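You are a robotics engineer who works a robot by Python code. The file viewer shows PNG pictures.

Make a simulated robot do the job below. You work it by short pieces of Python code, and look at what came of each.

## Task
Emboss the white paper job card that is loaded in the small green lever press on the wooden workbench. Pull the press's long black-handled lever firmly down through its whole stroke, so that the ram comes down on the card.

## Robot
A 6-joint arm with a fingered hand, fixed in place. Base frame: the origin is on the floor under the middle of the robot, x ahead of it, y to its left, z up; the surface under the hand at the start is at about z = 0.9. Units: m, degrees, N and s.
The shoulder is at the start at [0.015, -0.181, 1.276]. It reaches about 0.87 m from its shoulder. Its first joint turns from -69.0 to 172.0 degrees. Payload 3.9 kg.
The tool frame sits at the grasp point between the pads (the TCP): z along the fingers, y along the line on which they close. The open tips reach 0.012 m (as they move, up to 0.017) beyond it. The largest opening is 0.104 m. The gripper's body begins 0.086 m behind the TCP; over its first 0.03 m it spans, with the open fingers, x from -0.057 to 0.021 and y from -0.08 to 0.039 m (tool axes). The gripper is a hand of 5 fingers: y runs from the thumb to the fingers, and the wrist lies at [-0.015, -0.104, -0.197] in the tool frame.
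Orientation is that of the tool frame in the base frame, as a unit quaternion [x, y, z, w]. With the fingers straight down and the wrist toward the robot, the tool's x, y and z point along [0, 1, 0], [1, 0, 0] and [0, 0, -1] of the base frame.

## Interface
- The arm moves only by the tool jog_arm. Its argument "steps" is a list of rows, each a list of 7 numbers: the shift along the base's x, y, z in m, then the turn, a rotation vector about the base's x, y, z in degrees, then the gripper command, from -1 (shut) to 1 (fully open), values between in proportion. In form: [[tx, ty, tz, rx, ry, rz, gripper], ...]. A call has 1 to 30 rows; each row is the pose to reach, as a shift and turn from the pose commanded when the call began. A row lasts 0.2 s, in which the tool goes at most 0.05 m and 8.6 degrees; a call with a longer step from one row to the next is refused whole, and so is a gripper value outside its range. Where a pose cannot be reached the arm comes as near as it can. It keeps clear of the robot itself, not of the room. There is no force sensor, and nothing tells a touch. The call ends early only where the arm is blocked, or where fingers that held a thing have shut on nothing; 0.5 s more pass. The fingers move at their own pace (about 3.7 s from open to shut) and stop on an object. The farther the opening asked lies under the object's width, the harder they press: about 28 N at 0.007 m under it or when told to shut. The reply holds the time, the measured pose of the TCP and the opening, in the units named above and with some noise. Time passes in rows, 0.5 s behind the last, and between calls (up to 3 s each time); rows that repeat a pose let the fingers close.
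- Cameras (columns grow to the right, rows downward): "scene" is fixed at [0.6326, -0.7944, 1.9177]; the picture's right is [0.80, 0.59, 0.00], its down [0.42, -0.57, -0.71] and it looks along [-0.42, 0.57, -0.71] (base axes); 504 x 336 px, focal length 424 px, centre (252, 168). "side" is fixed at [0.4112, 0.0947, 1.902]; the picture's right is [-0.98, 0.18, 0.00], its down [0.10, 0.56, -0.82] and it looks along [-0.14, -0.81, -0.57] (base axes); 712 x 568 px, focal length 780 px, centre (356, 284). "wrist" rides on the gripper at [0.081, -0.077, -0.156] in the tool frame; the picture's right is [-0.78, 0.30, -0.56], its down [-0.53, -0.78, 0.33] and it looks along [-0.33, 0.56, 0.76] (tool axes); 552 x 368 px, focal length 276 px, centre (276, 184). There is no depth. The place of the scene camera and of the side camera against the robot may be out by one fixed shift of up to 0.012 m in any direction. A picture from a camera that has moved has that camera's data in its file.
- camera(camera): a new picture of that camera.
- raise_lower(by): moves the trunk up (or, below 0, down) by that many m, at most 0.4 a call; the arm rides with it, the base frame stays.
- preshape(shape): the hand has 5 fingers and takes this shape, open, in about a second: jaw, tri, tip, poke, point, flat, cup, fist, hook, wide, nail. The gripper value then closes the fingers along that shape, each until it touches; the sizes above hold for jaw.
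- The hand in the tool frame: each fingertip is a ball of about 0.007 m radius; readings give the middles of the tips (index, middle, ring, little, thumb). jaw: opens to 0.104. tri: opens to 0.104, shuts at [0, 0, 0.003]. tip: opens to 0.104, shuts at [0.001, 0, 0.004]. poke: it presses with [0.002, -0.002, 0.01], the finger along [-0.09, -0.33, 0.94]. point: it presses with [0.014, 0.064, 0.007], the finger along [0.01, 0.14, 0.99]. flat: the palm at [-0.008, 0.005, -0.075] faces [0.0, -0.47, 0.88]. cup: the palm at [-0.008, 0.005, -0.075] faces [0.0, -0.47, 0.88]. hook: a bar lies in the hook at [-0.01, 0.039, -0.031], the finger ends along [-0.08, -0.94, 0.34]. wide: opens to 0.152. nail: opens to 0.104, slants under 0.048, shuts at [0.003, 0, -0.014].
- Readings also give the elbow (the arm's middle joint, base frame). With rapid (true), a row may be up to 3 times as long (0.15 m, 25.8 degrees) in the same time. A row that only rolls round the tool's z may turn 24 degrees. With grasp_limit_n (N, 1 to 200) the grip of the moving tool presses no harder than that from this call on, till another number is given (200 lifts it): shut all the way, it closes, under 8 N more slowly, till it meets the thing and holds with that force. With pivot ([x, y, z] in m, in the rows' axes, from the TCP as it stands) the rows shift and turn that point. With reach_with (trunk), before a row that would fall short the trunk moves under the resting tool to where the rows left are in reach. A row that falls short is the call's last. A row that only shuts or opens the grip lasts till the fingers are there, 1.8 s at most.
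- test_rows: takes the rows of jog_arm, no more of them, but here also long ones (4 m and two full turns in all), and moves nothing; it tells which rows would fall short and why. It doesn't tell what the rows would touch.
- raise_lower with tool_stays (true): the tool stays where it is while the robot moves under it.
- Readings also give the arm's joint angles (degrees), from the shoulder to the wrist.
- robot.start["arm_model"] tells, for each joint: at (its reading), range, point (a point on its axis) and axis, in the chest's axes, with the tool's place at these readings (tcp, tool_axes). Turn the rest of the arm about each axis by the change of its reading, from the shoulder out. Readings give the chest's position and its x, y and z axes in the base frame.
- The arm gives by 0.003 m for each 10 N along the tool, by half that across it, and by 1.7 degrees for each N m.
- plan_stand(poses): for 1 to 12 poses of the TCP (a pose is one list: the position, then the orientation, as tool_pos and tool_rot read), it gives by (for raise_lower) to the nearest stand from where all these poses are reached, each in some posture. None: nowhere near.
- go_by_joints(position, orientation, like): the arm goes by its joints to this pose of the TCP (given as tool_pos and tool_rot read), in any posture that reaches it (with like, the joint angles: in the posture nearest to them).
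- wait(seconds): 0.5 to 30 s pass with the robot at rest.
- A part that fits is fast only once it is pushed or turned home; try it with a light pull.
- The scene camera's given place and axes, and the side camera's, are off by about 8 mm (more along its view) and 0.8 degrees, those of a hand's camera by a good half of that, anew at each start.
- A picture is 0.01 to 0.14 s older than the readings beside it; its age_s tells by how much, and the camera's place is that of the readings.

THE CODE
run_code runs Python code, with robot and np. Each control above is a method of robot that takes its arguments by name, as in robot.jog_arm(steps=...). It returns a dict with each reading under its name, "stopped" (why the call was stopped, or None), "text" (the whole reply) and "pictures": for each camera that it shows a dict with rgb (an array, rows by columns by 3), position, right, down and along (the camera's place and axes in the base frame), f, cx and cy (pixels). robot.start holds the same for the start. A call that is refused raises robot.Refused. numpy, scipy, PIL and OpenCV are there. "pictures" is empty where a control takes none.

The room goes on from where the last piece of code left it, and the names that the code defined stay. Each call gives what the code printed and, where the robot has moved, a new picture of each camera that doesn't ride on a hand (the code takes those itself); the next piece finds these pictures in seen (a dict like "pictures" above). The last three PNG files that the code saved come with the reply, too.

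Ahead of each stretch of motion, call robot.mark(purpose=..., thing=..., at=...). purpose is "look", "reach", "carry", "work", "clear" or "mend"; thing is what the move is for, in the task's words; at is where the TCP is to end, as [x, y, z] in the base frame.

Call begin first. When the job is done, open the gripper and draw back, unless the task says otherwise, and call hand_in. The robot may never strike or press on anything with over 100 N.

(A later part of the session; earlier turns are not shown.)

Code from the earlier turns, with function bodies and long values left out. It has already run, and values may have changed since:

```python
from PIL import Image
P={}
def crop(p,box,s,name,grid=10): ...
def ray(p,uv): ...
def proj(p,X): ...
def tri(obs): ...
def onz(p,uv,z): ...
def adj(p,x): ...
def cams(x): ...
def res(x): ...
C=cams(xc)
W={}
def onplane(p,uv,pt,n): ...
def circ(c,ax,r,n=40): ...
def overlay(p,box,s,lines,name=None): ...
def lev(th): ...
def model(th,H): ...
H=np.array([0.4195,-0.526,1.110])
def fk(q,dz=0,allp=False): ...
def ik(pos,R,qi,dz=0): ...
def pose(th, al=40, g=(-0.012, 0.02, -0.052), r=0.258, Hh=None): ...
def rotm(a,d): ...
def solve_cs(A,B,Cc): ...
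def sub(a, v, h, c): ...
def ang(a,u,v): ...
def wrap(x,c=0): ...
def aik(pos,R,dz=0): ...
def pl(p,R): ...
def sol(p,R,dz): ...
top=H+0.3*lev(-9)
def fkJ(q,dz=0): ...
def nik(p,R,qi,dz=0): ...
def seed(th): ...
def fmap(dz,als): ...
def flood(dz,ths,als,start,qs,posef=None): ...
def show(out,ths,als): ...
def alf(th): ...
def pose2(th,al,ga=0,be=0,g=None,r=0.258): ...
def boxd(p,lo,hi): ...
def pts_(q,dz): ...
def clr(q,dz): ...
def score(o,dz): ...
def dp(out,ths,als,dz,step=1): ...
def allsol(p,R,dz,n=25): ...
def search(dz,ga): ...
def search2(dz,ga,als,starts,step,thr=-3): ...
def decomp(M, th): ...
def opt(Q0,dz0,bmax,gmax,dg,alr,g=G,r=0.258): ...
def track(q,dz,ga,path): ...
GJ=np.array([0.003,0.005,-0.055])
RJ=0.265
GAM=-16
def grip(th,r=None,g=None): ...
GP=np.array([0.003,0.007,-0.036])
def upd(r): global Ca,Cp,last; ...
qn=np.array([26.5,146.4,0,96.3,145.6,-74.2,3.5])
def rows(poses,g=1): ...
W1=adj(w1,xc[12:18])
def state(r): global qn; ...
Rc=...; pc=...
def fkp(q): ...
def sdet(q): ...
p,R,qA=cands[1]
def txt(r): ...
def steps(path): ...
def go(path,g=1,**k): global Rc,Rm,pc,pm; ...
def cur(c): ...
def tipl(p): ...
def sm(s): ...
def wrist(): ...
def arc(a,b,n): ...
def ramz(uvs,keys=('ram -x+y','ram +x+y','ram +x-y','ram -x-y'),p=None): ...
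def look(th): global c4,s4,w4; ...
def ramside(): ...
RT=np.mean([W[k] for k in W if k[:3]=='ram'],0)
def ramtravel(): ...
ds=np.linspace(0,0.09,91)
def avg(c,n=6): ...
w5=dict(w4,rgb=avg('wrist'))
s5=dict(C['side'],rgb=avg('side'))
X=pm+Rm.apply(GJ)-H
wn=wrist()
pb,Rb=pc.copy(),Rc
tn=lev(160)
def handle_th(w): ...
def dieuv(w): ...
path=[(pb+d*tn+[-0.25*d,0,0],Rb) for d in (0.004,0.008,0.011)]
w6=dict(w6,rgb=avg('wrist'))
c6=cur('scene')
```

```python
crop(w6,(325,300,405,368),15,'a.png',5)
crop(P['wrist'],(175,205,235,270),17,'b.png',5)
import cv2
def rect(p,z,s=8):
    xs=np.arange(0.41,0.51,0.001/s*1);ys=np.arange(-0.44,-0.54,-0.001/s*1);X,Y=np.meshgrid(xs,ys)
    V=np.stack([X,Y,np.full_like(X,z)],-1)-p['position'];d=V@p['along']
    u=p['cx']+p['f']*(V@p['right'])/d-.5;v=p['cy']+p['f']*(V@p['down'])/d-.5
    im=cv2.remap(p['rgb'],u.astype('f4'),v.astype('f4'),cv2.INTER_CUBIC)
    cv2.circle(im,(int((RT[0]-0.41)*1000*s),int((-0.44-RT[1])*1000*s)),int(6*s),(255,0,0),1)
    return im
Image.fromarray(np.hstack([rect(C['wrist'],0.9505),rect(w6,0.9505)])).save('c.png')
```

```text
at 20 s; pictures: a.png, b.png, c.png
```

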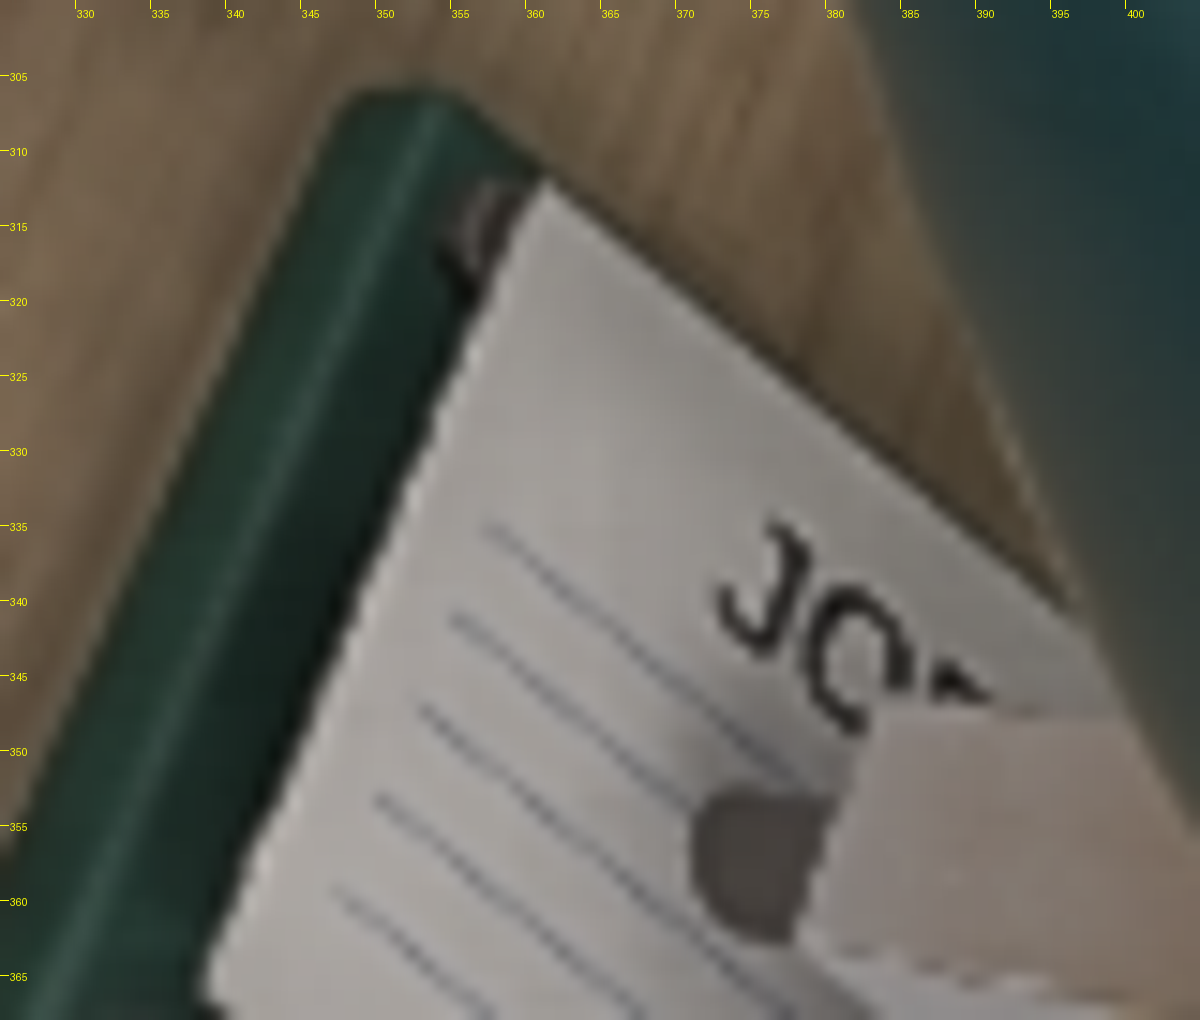

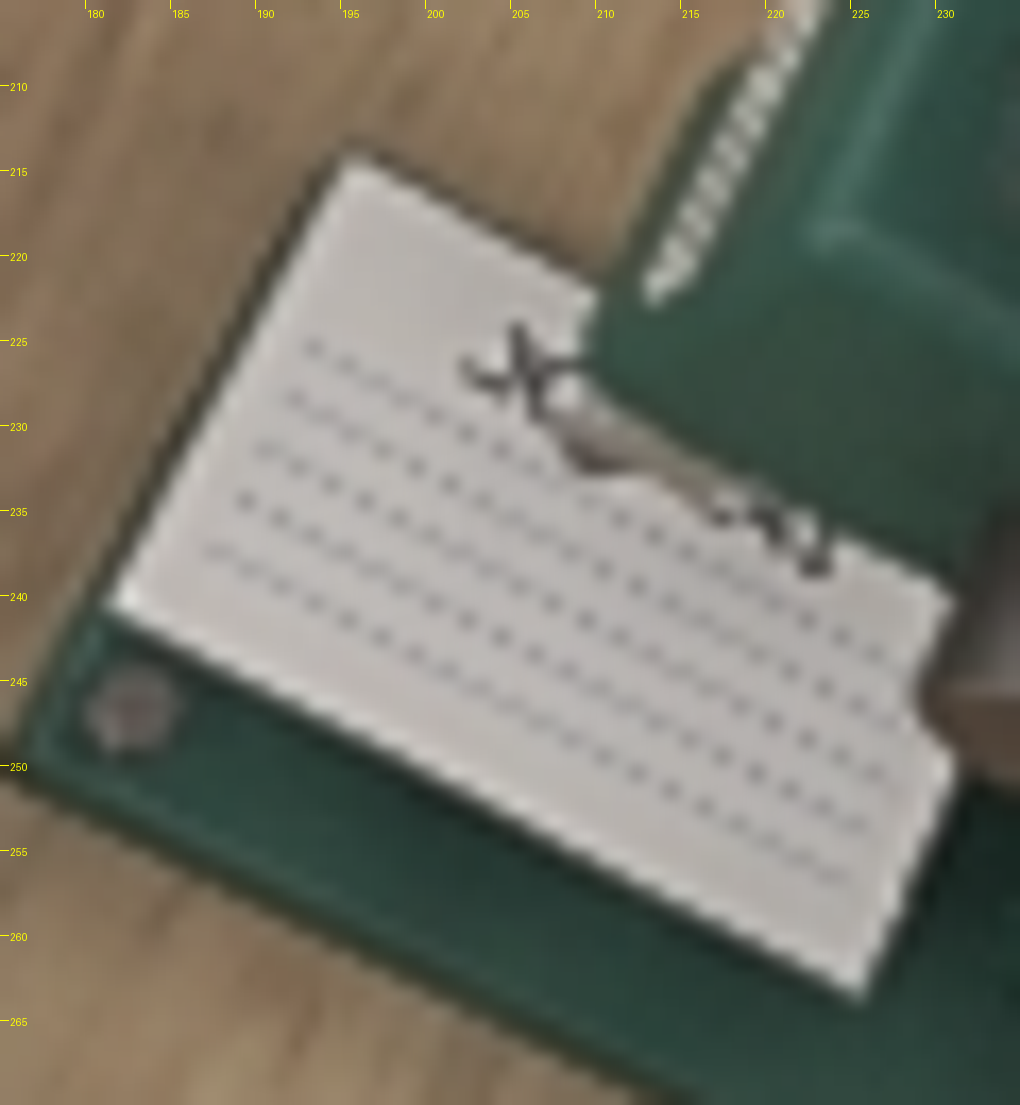

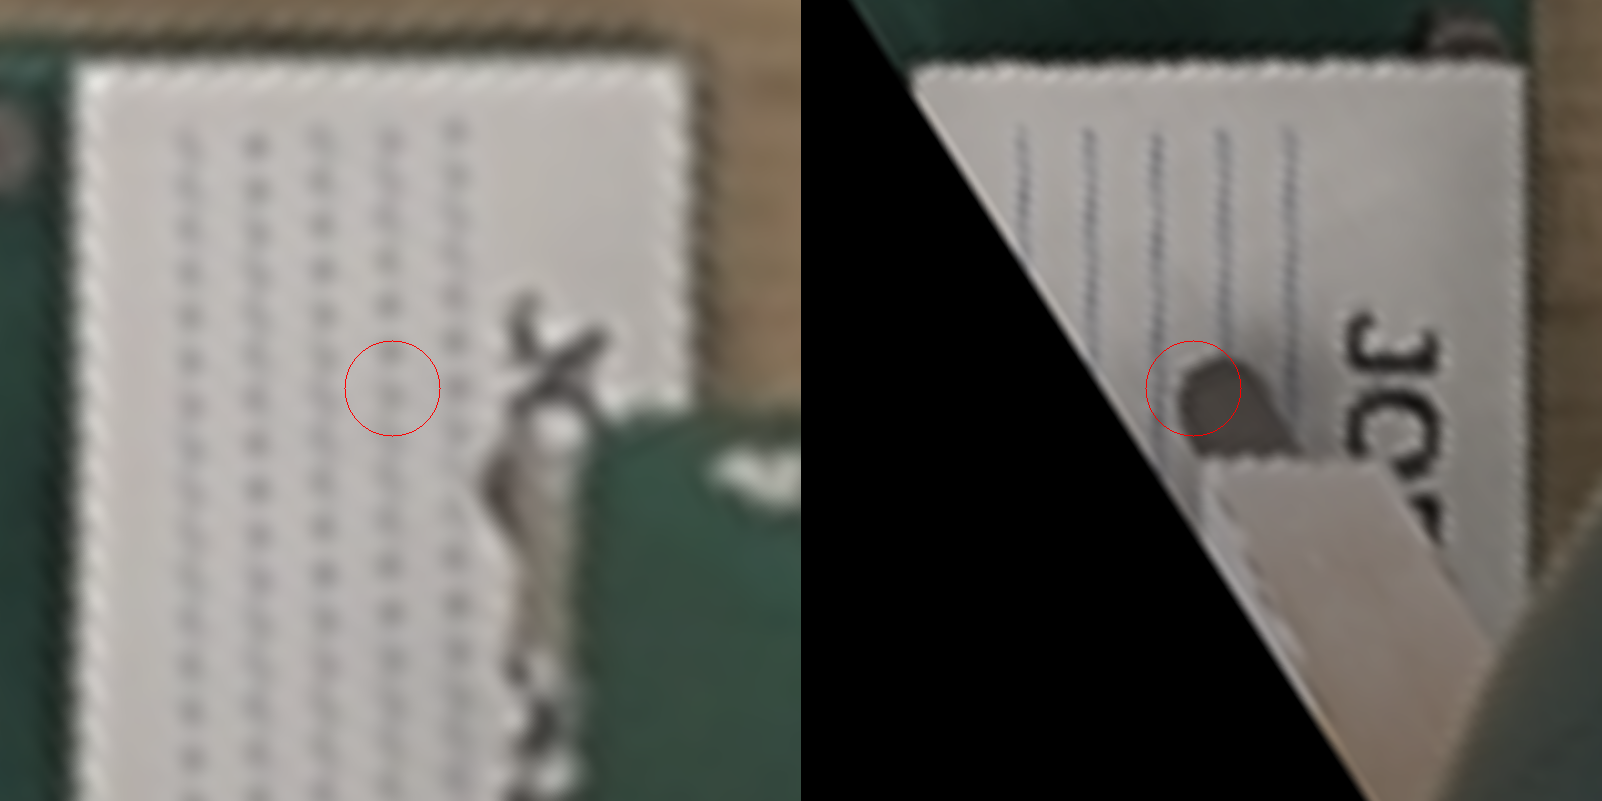

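```python
path=[(pb+d*tn+[-0.25*d,0,0],Rb) for d in (0.014,0.017)]
robot.mark(purpose='work',thing="the press's black-handled lever",at=[float(v) for v in pm])
r=go(path,-1); print('moved along tangent',(pm-pb)@tn*1000,'give',Rc.inv().apply(pm-pc)*1000,'ram',ramtravel(),ramtravel())
w6=wrist(); crop(w6,(355,330,405,368),24,'a.png',5)
c6=cur('scene');crop(c6,(230,246,340,336),9,'b.png')
```

```text
clock: 20.7
tool_pos: [0.4168, -0.2634, 1.1343]
tool_rot: [0.602, 0.789, 0.054, -0.108]
opening: 0.0
shape: jaw
fingertips: [[0.0056, 0.0074, 0.0049], [-0.0105, 0.0069, 0.0028], [-0.027, 0.008, 0.0003], [-0.0434, 0.0091, -0.0122], [-0.0005, -0.0082, 0.0033]]
joint angles: [16.8, 46.3, 0.0, 131.9, 63.0, -94.8, 27.3]
elbow: [0.1056, -0.4206, 1.1364]
joints allow a turn about the tool's z of: [20.0, -70.0]
trunk travel left (down, up): [-0.449, 0.008]
chest position: [-0.032, -0.0074, 1.3461]
chest axes: [[1.0, -0.0002, 0.0008], [0.0002, 1.0, 0.0057], [-0.0008, -0.0057, 1.0]]
err [ 4.85   -5.6143 13.3748] [ 0.6145 -0.4273 -0.565 ]
moved along tangent 2.5116048427084277 give [ -3.4853   2.3561 -14.7048] ram (45.9, 308) (45.9, 309)
at 21 s; pictures: scene, side, a.png, b.png
```

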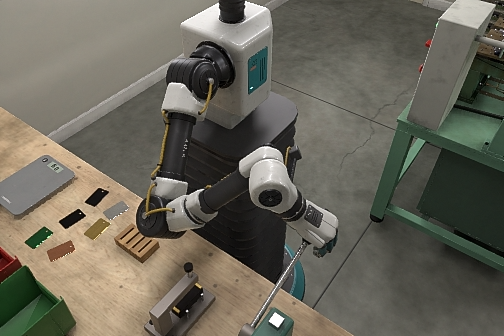

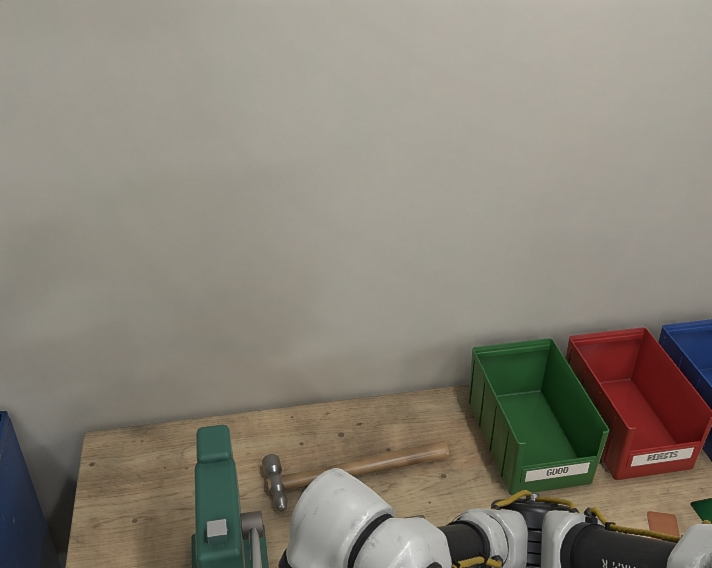

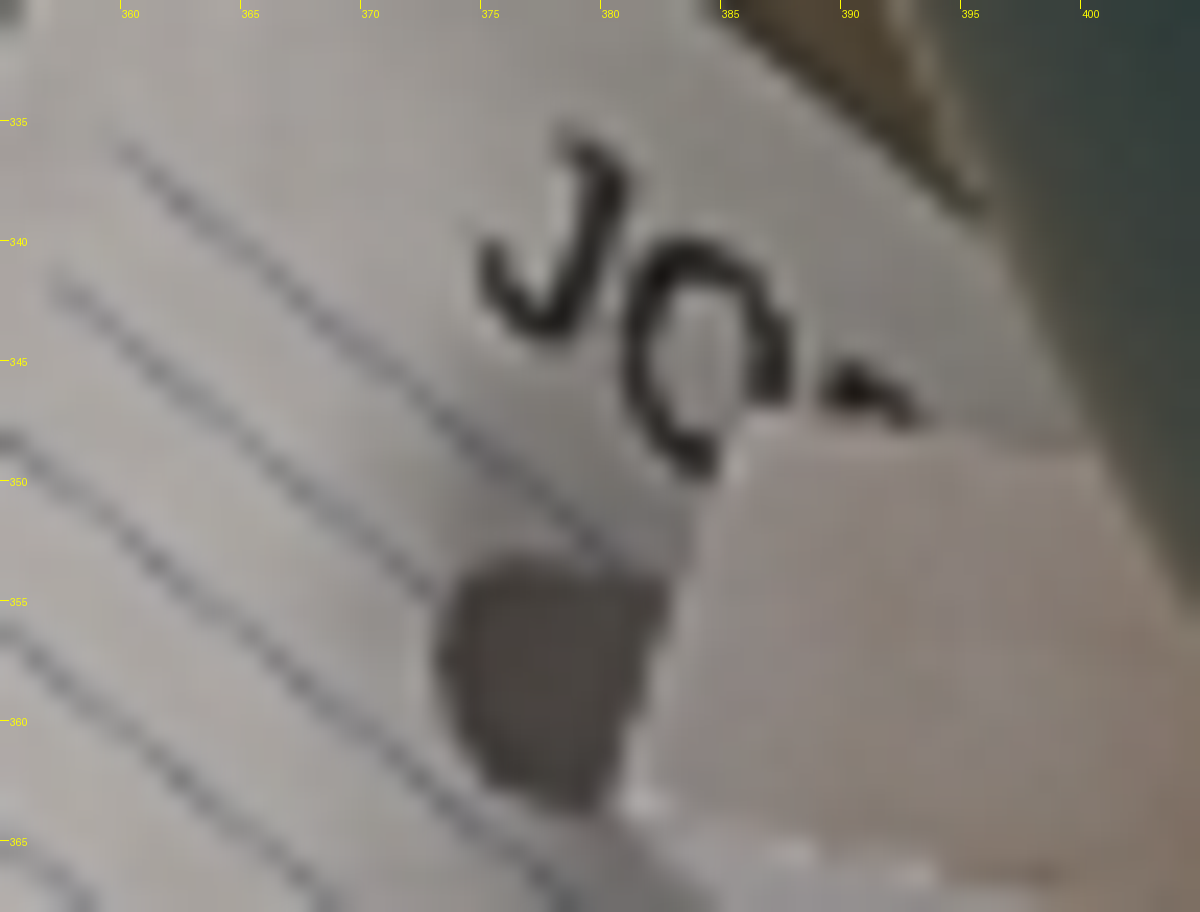

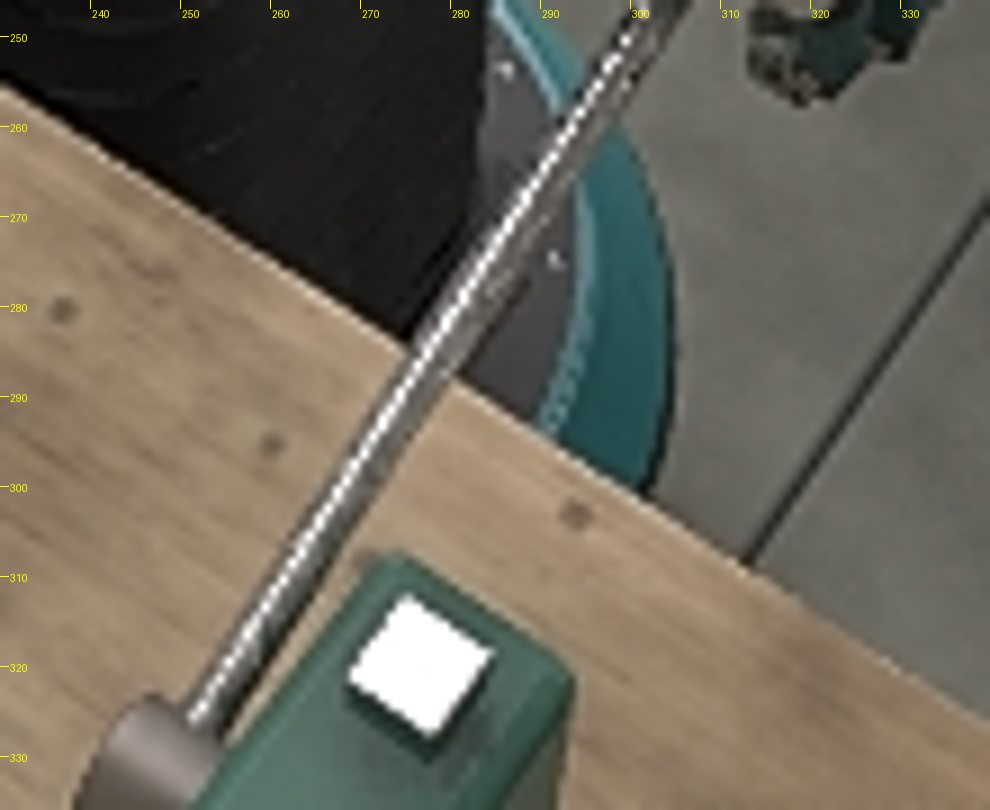

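```python
def camat(p,R):
    D=R*Rm.inv();return dict(w6,position=p+D.apply(w6['position']-pm),**{k:D.apply(w6[k]) for k in ('right','down','along')})
for th,al,be in ((60,-11,-5),(58,-11,-6),(56,-12,-7)):
    p,R=pose2(th,al,GAM,be,GJ,RJ);o=nik(p,R,qn);print(th,proj(camat(p,R),[0.461,-0.4886,0.9505]),o['ok'],o['q'].round(0),o['sv'])
path=[pose2(th,al,GAM,be,GJ+[0,dy,0],RJ) for th,al,be,dy in ((74,-8,-2.5,-0.003),(70.5,-9.5,-4,-0.003),(66,-11,-5,-0.002),(62,-12.5,-6,-0.001),(59,-13.5,-7,-0.001))]
print([round(nik(p,R,qn)['sv']) for p,R in path],proj(camat(*path[-1]),[0.461,-0.4886,0.9505]))
t=txt(robot.test_rows(steps=rows(path,-1)));print(steps(path),t)
if t.startswith('every') and nik(*path[-1],qn)['sv']>20:
    robot.mark(purpose='work',thing="the press's black-handled lever",at=[float(v) for v in path[-1][0]])
    r=go(path,-1); print(ramtravel())
    w7=wrist(); w7=dict(w7,rgb=avg('wrist')); crop(w7,(360,328,415,368),22,'a.png',5)
    overlay(w7,(0,0,552,368),2,model(57,H)[3:5],'wrist.png')
```

```text
60 [384.9072 357.9799] True [ 19.  68.   0. 126.  91. -78.  29.] 32.80785357194478
58 [383.4832 357.98  ] True [ 19.  71.   0. 125.  94. -77.  28.] 31.000417614573998
56 [382.2395 355.2556] True [ 21.  71.   0. 123.  97. -78.  27.] 32.32396767667004
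[45, 44, 42, 40, 40] [378.2896 347.9877]
(np.float64(0.021008841369042235), np.float64(3.4066348828637034)) every row is in reach
clock: 22.1
tool_pos: [0.4065, -0.2845, 1.1939]
tool_rot: [0.569, 0.797, 0.062, -0.195]
opening: 0.0014
shape: jaw
fingertips: [[0.0056, 0.0074, 0.0049], [-0.0105, 0.0069, 0.0028], [-0.027, 0.008, 0.0003], [-0.0434, 0.0091, -0.0122], [0.0002, -0.0082, 0.0037]]
joint angles: [24.7, 62.3, 0.0, 124.0, 89.7, -90.1, 28.5]
elbow: [0.0981, -0.4743, 1.221]
joints allow a turn about the tool's z of: [30.0, -70.0]
trunk travel left (down, up): [-0.449, 0.008]
chest position: [-0.0273, -0.0045, 1.3447]
chest axes: [[1.0, 0.0, -0.0022], [0.0, 1.0, 0.0035], [0.0022, -0.0035, 1.0]]
err [ 2.254 -0.175 -1.533] [-0.9026  0.8192  0.4502]
(38.6, 310)
at 22 s; pictures: scene, side, a.png, wrist.png
```

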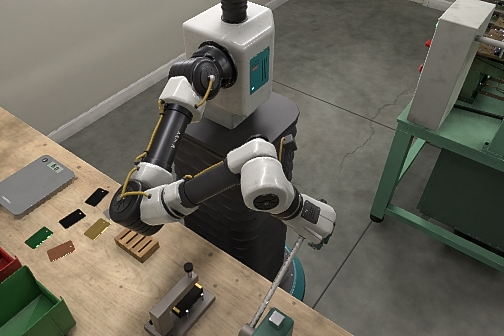

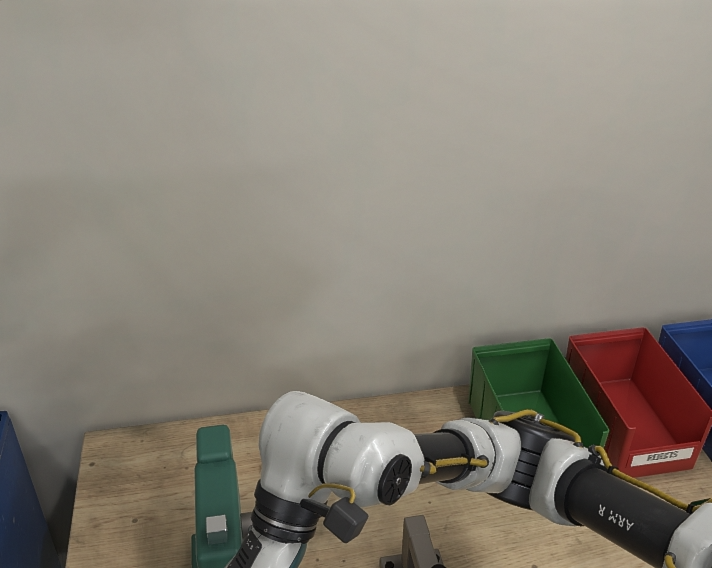

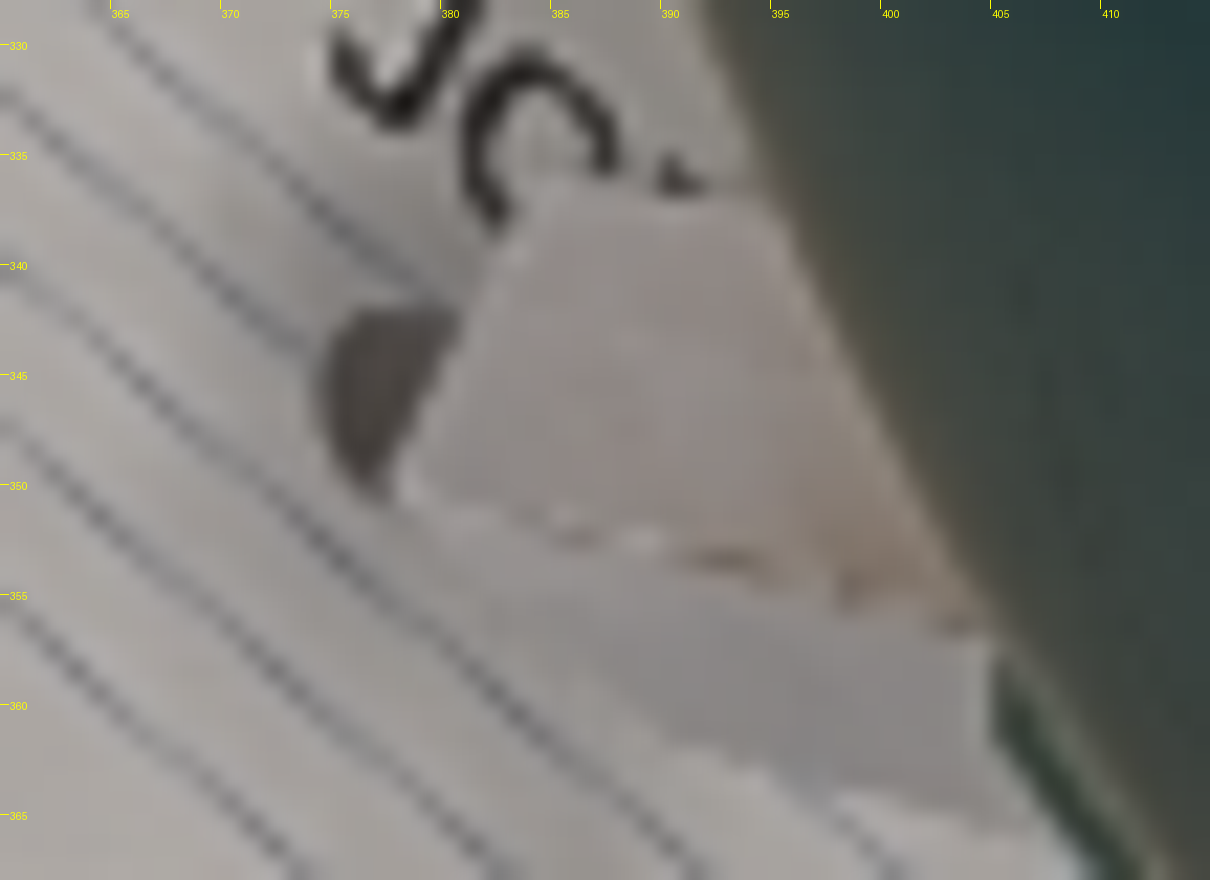

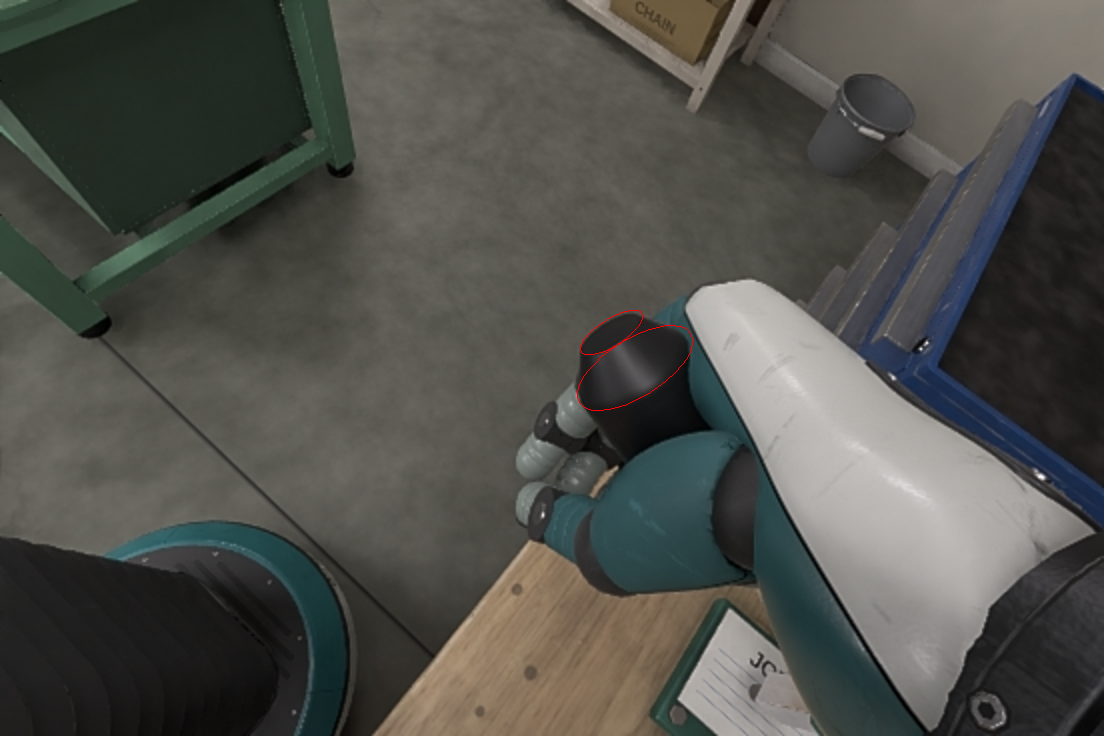

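```python
tt=arc(59,41,7)
path=[pose2(t,np.interp(t,[41,48,59],[-19,-18,-13.5]),GAM,np.interp(t,[41,59],[-2,-7]),GJ,RJ) for t in tt]
t=txt(robot.test_rows(steps=rows(path,-0.55)));print(steps(path),t,[round(nik(p,R,qn)['sv']) for p,R in path])
robot.mark(purpose='work',thing="the press's black-handled lever",at=[float(v) for v in path[-1][0]])
r=go(path,-0.55)
w7=wrist();overlay(w7,(0,0,552,368),2,model(39,H)[3:5],'wrist.png')
```

```text
(np.float64(0.014820516509239897), np.float64(3.9360540309508263)) every row is in reach [34, 34, 35, 37, 37, 38, 38]
clock: 24.0
tool_pos: [0.4004, -0.3218, 1.2657]
tool_rot: [0.503, 0.779, 0.185, -0.326]
opening: 0.0253
shape: jaw
fingertips: [[0.0066, 0.0188, 0.0043], [-0.0112, 0.0185, 0.0031], [-0.0272, 0.0194, -0.0003], [-0.0437, 0.0213, -0.0113], [-0.0002, -0.0188, 0.0028]]
joint angles: [29.1, 73.8, 0.0, 104.9, 121.7, -84.3, 17.7]
elbow: [0.0814, -0.4993, 1.2795]
joints allow a turn about the tool's z of: [50.0, -60.0]
trunk travel left (down, up): [-0.449, 0.008]
chest position: [-0.028, -0.0057, 1.3459]
chest axes: [[1.0, -0.0001, -0.0024], [0.0001, 1.0, 0.0043], [0.0024, -0.0043, 1.0]]
err [ 1.8301 -0.2765 -3.2701] [-0.8569  0.1256  0.6585]
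at 24 s; pictures: scene, side, wrist.png
```

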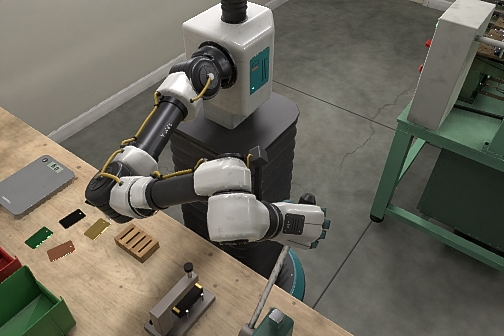

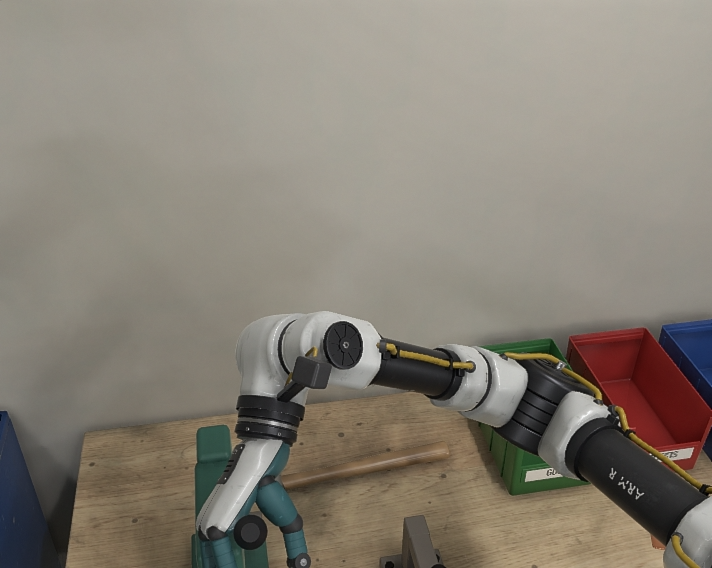

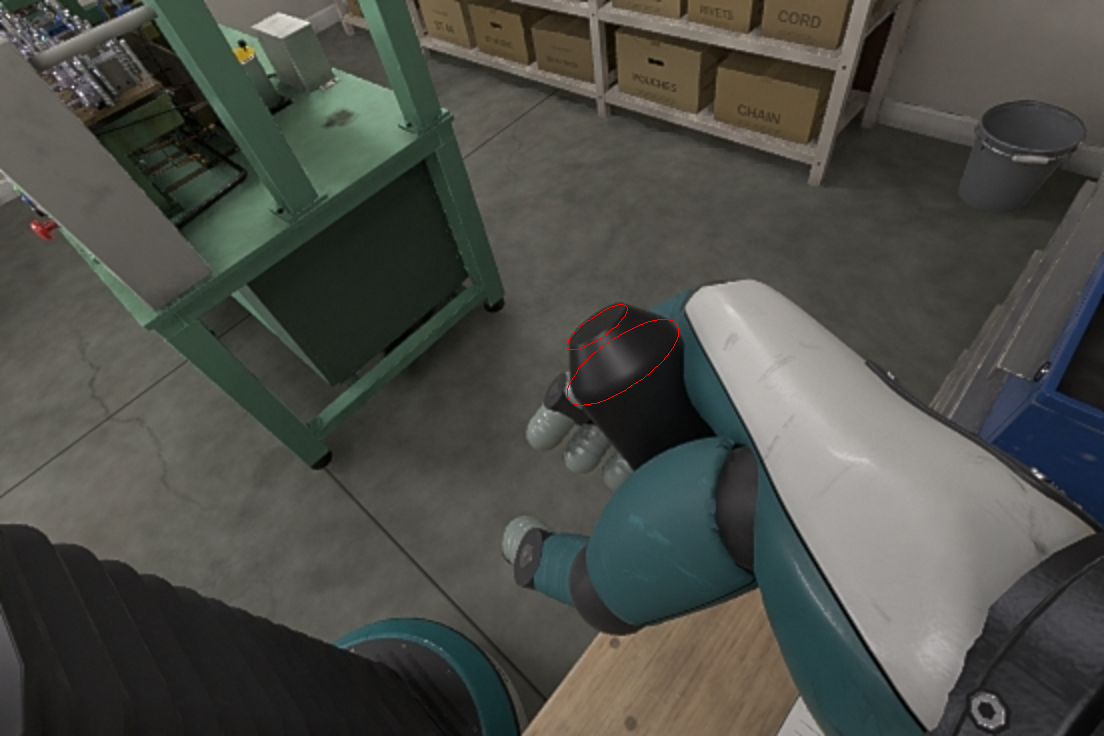

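```python
pc=pm-np.array([0.0007,0.0012,0.0008]);Rc=Rm
tt=arc(41,-8,13)
p1=[pose2(t,alf(t),GAM,np.interp(t,[25,41],[0,-2]),GJ,RJ) for t in tt]
g1=list(np.clip(np.linspace(-0.9,0.4,13),-0.55,1))
p2=[];N=13
for i in range(1,N+1):
    s=i/N; b=sm(s/0.3); a=sm((s-0.05)/0.95); up=0.21*a
    p,R=pose2(-8-b,np.interp(up,[0,0.14,0.21],[-6,11,16]),GAM,-8*sm((up-0.08)/0.13),GJ+(GP-GJ)*b,RJ+up)
    k=np.clip((up-0.13)/0.08,0,1)**1.5
    p2.append((p+k*np.array([-0.04,0.04,0]),R))
q=qn
for p,R in p1+p2:
    o=nik(p,R,q);q=o['q'];print(p.round(3),o['ok'],round(o['m']),round(o['sv']),R.inv().apply(top-p).round(3))
t=txt(robot.test_rows(steps=rows(p1+p2,g1+[1]*N)));print(steps(p1+p2),t)
if t.startswith('every'):
    robot.mark(purpose='clear',thing="the press's black-handled lever",at=[float(v) for v in p2[-1][0]])
    r=go(p1+p2,g1+[1]*N)
    s9=cur('side');overlay(s9,(160,290,320,568),4,model(-9,H),'a.png');print(ramtravel())
```

```text
[ 0.399 -0.328  1.277] True 33 39 [-0.064 -0.085 -0.257]
[ 0.399 -0.337  1.288] True 32 40 [-0.051 -0.078 -0.248]
[ 0.399 -0.348  1.3  ] True 30 41 [-0.037 -0.07  -0.237]
[ 0.399 -0.362  1.312] True 26 43 [-0.022 -0.06  -0.223]
[ 0.399 -0.378  1.325] True 23 46 [-0.008 -0.05  -0.206]
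[ 0.399 -0.395  1.336] True 20 47 [ 0.003 -0.039 -0.188]
[ 0.4   -0.414  1.346] True 18 48 [ 0.013 -0.027 -0.169]
[ 0.402 -0.433  1.355] True 15 47 [ 0.022 -0.015 -0.148]
[ 0.403 -0.451  1.362] True 13 46 [ 0.028 -0.005 -0.128]
[ 0.405 -0.469  1.367] True 11 44 [ 0.032  0.003 -0.108]
[ 0.407 -0.485  1.371] True 9 42 [ 0.035  0.009 -0.089]
[ 0.409 -0.498  1.373] True 7 40 [ 0.036  0.012 -0.073]
[ 0.41  -0.508  1.374] True 6 39 [ 0.037  0.014 -0.061]
[ 0.41  -0.512  1.374] True 7 38 [ 0.036  0.014 -0.057]
[ 0.411 -0.522  1.38 ] True 10 35 [ 0.03   0.014 -0.048]
[ 0.412 -0.531  1.392] True 11 33 [ 0.017  0.011 -0.04 ]
[ 0.413 -0.537  1.41 ] True 11 33 [ 0.     0.006 -0.036]
[ 0.414 -0.54   1.432] True 9 33 [-0.021  0.    -0.036]
[ 0.416 -0.544  1.456] True 8 32 [-0.044 -0.006 -0.037]
[ 0.418 -0.548  1.481] True 11 31 [-0.069 -0.014 -0.037]
[ 0.419 -0.551  1.506] True 16 30 [-0.093 -0.02  -0.036]
[ 0.413 -0.547  1.528] True 16 28 [-0.117 -0.019 -0.039]
[ 0.403 -0.54   1.547] True 14 23 [-0.139 -0.013 -0.043]
[ 0.393 -0.532  1.563] True 7 15 [-0.157 -0.006 -0.048]
[ 0.386 -0.526  1.574] False -8 0 [-0.169  0.    -0.052]
[ 0.383 -0.524  1.578] False -7 0 [-0.174  0.003 -0.054]
(np.float64(0.025338680019090138), np.float64(5.259485675161545)) would fall short: row 26 (row 26: joint 4 at its end (1 is at the shoulder); short by 0.006 m and 0.0 degrees; another posture of the arm reaches the last pose; with reach_with the robot looks for a place from which the rows are in reach)
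at 24 s; pictures: scene, side
```

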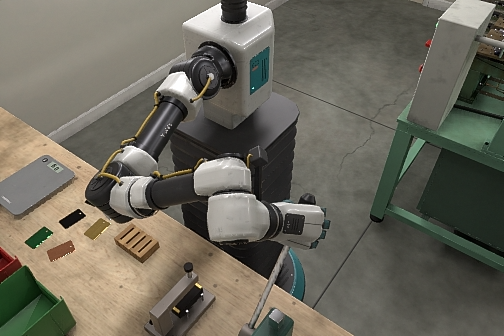

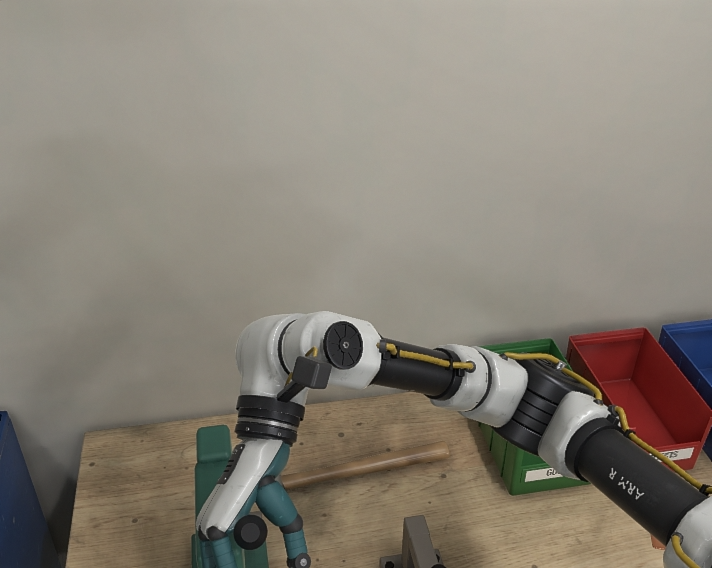

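```python
p2=[]
for i in range(1,N+1):
    s=i/N; b=sm(s/0.3); a=sm((s-0.05)/0.95); up=0.22*a
    p,R=pose2(-8-b,np.interp(up,[0,0.14,0.22],[-6,10,15]),GAM,-8*sm((up-0.08)/0.14),GJ+(GP-GJ)*b,RJ+up)
    k=np.clip((up-0.13)/0.09,0,1)**1.5
    p2.append((p+k*np.array([-0.015,0.04,0]),R))
t=txt(robot.test_rows(steps=rows(p1+p2,g1+[1]*N)));print(steps(p1+p2),t,nik(*p2[-1],qA))
if t.startswith('every'):
    robot.mark(purpose='clear',thing="the press's black-handled lever",at=[float(v) for v in p2[-1][0]])
    r=go(p1+p2,g1+[1]*N)
    s9=cur('side');overlay(s9,(160,290,320,568),4,model(-9,H),'a.png')
```

```text
(np.float64(0.026452493439304885), np.float64(5.259485675161545)) every row is in reach {'q': array([ 63.2658,  78.8086,   0.    ,  66.6151, 134.3816, -72.1382,
        41.1091]), 'ok': np.True_, 'm': np.float64(29.6184307666488), 'j': 5, 'sv': np.float64(31.574897221197954), 'det': np.float64(-1.0)}
clock: 30.4
tool_pos: [0.4094, -0.5239, 1.5868]
tool_rot: [0.474, 0.479, 0.639, -0.37]
opening: 0.0983
shape: jaw
fingertips: [[0.006, 0.0585, 0.0031], [-0.0111, 0.0589, 0.0039], [-0.0283, 0.0601, 0.0002], [-0.043, 0.0564, -0.0188], [-0.0001, -0.0586, 0.0009]]
joint angles: [63.5, 78.3, 0.0, 67.4, 133.5, -71.6, 41.8]
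elbow: [0.0836, -0.5048, 1.3414]
joints allow a turn about the tool's z of: [40.0, -70.0]
trunk travel left (down, up): [-0.449, 0.008]
chest position: [-0.0302, -0.0062, 1.3461]
chest axes: [[1.0, 0.0, -0.0007], [0.0, 1.0, 0.0047], [0.0007, -0.0047, 1.0]]
err [ 1.6161  1.3532 -0.6884] [ 0.1664 -0.0406 -0.1634]
at 30 s; pictures: scene, side, a.png
```

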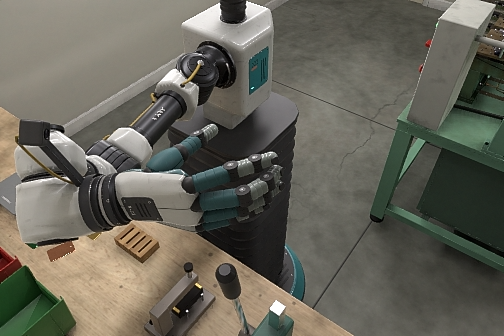

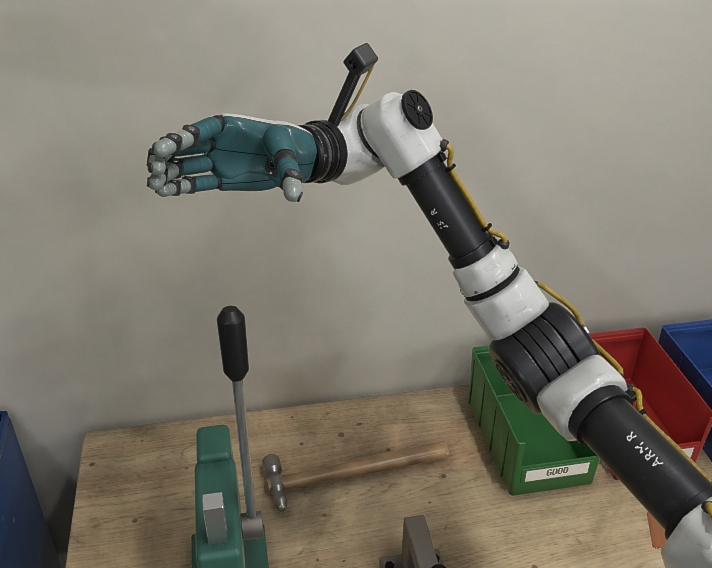

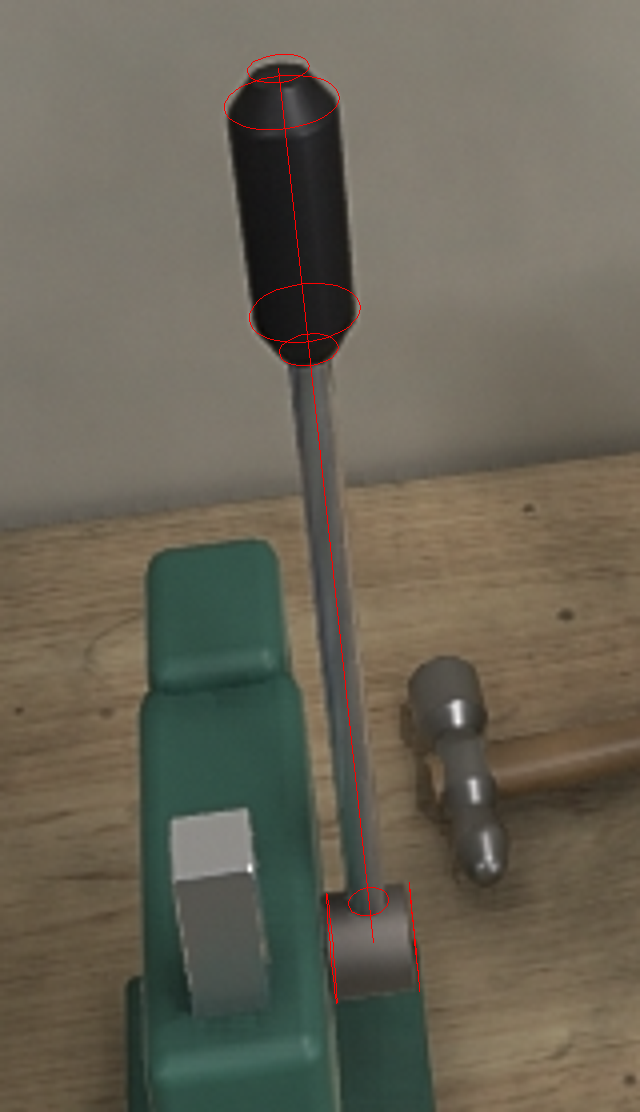

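Request:
hand_in()

```text
Handed in.
```

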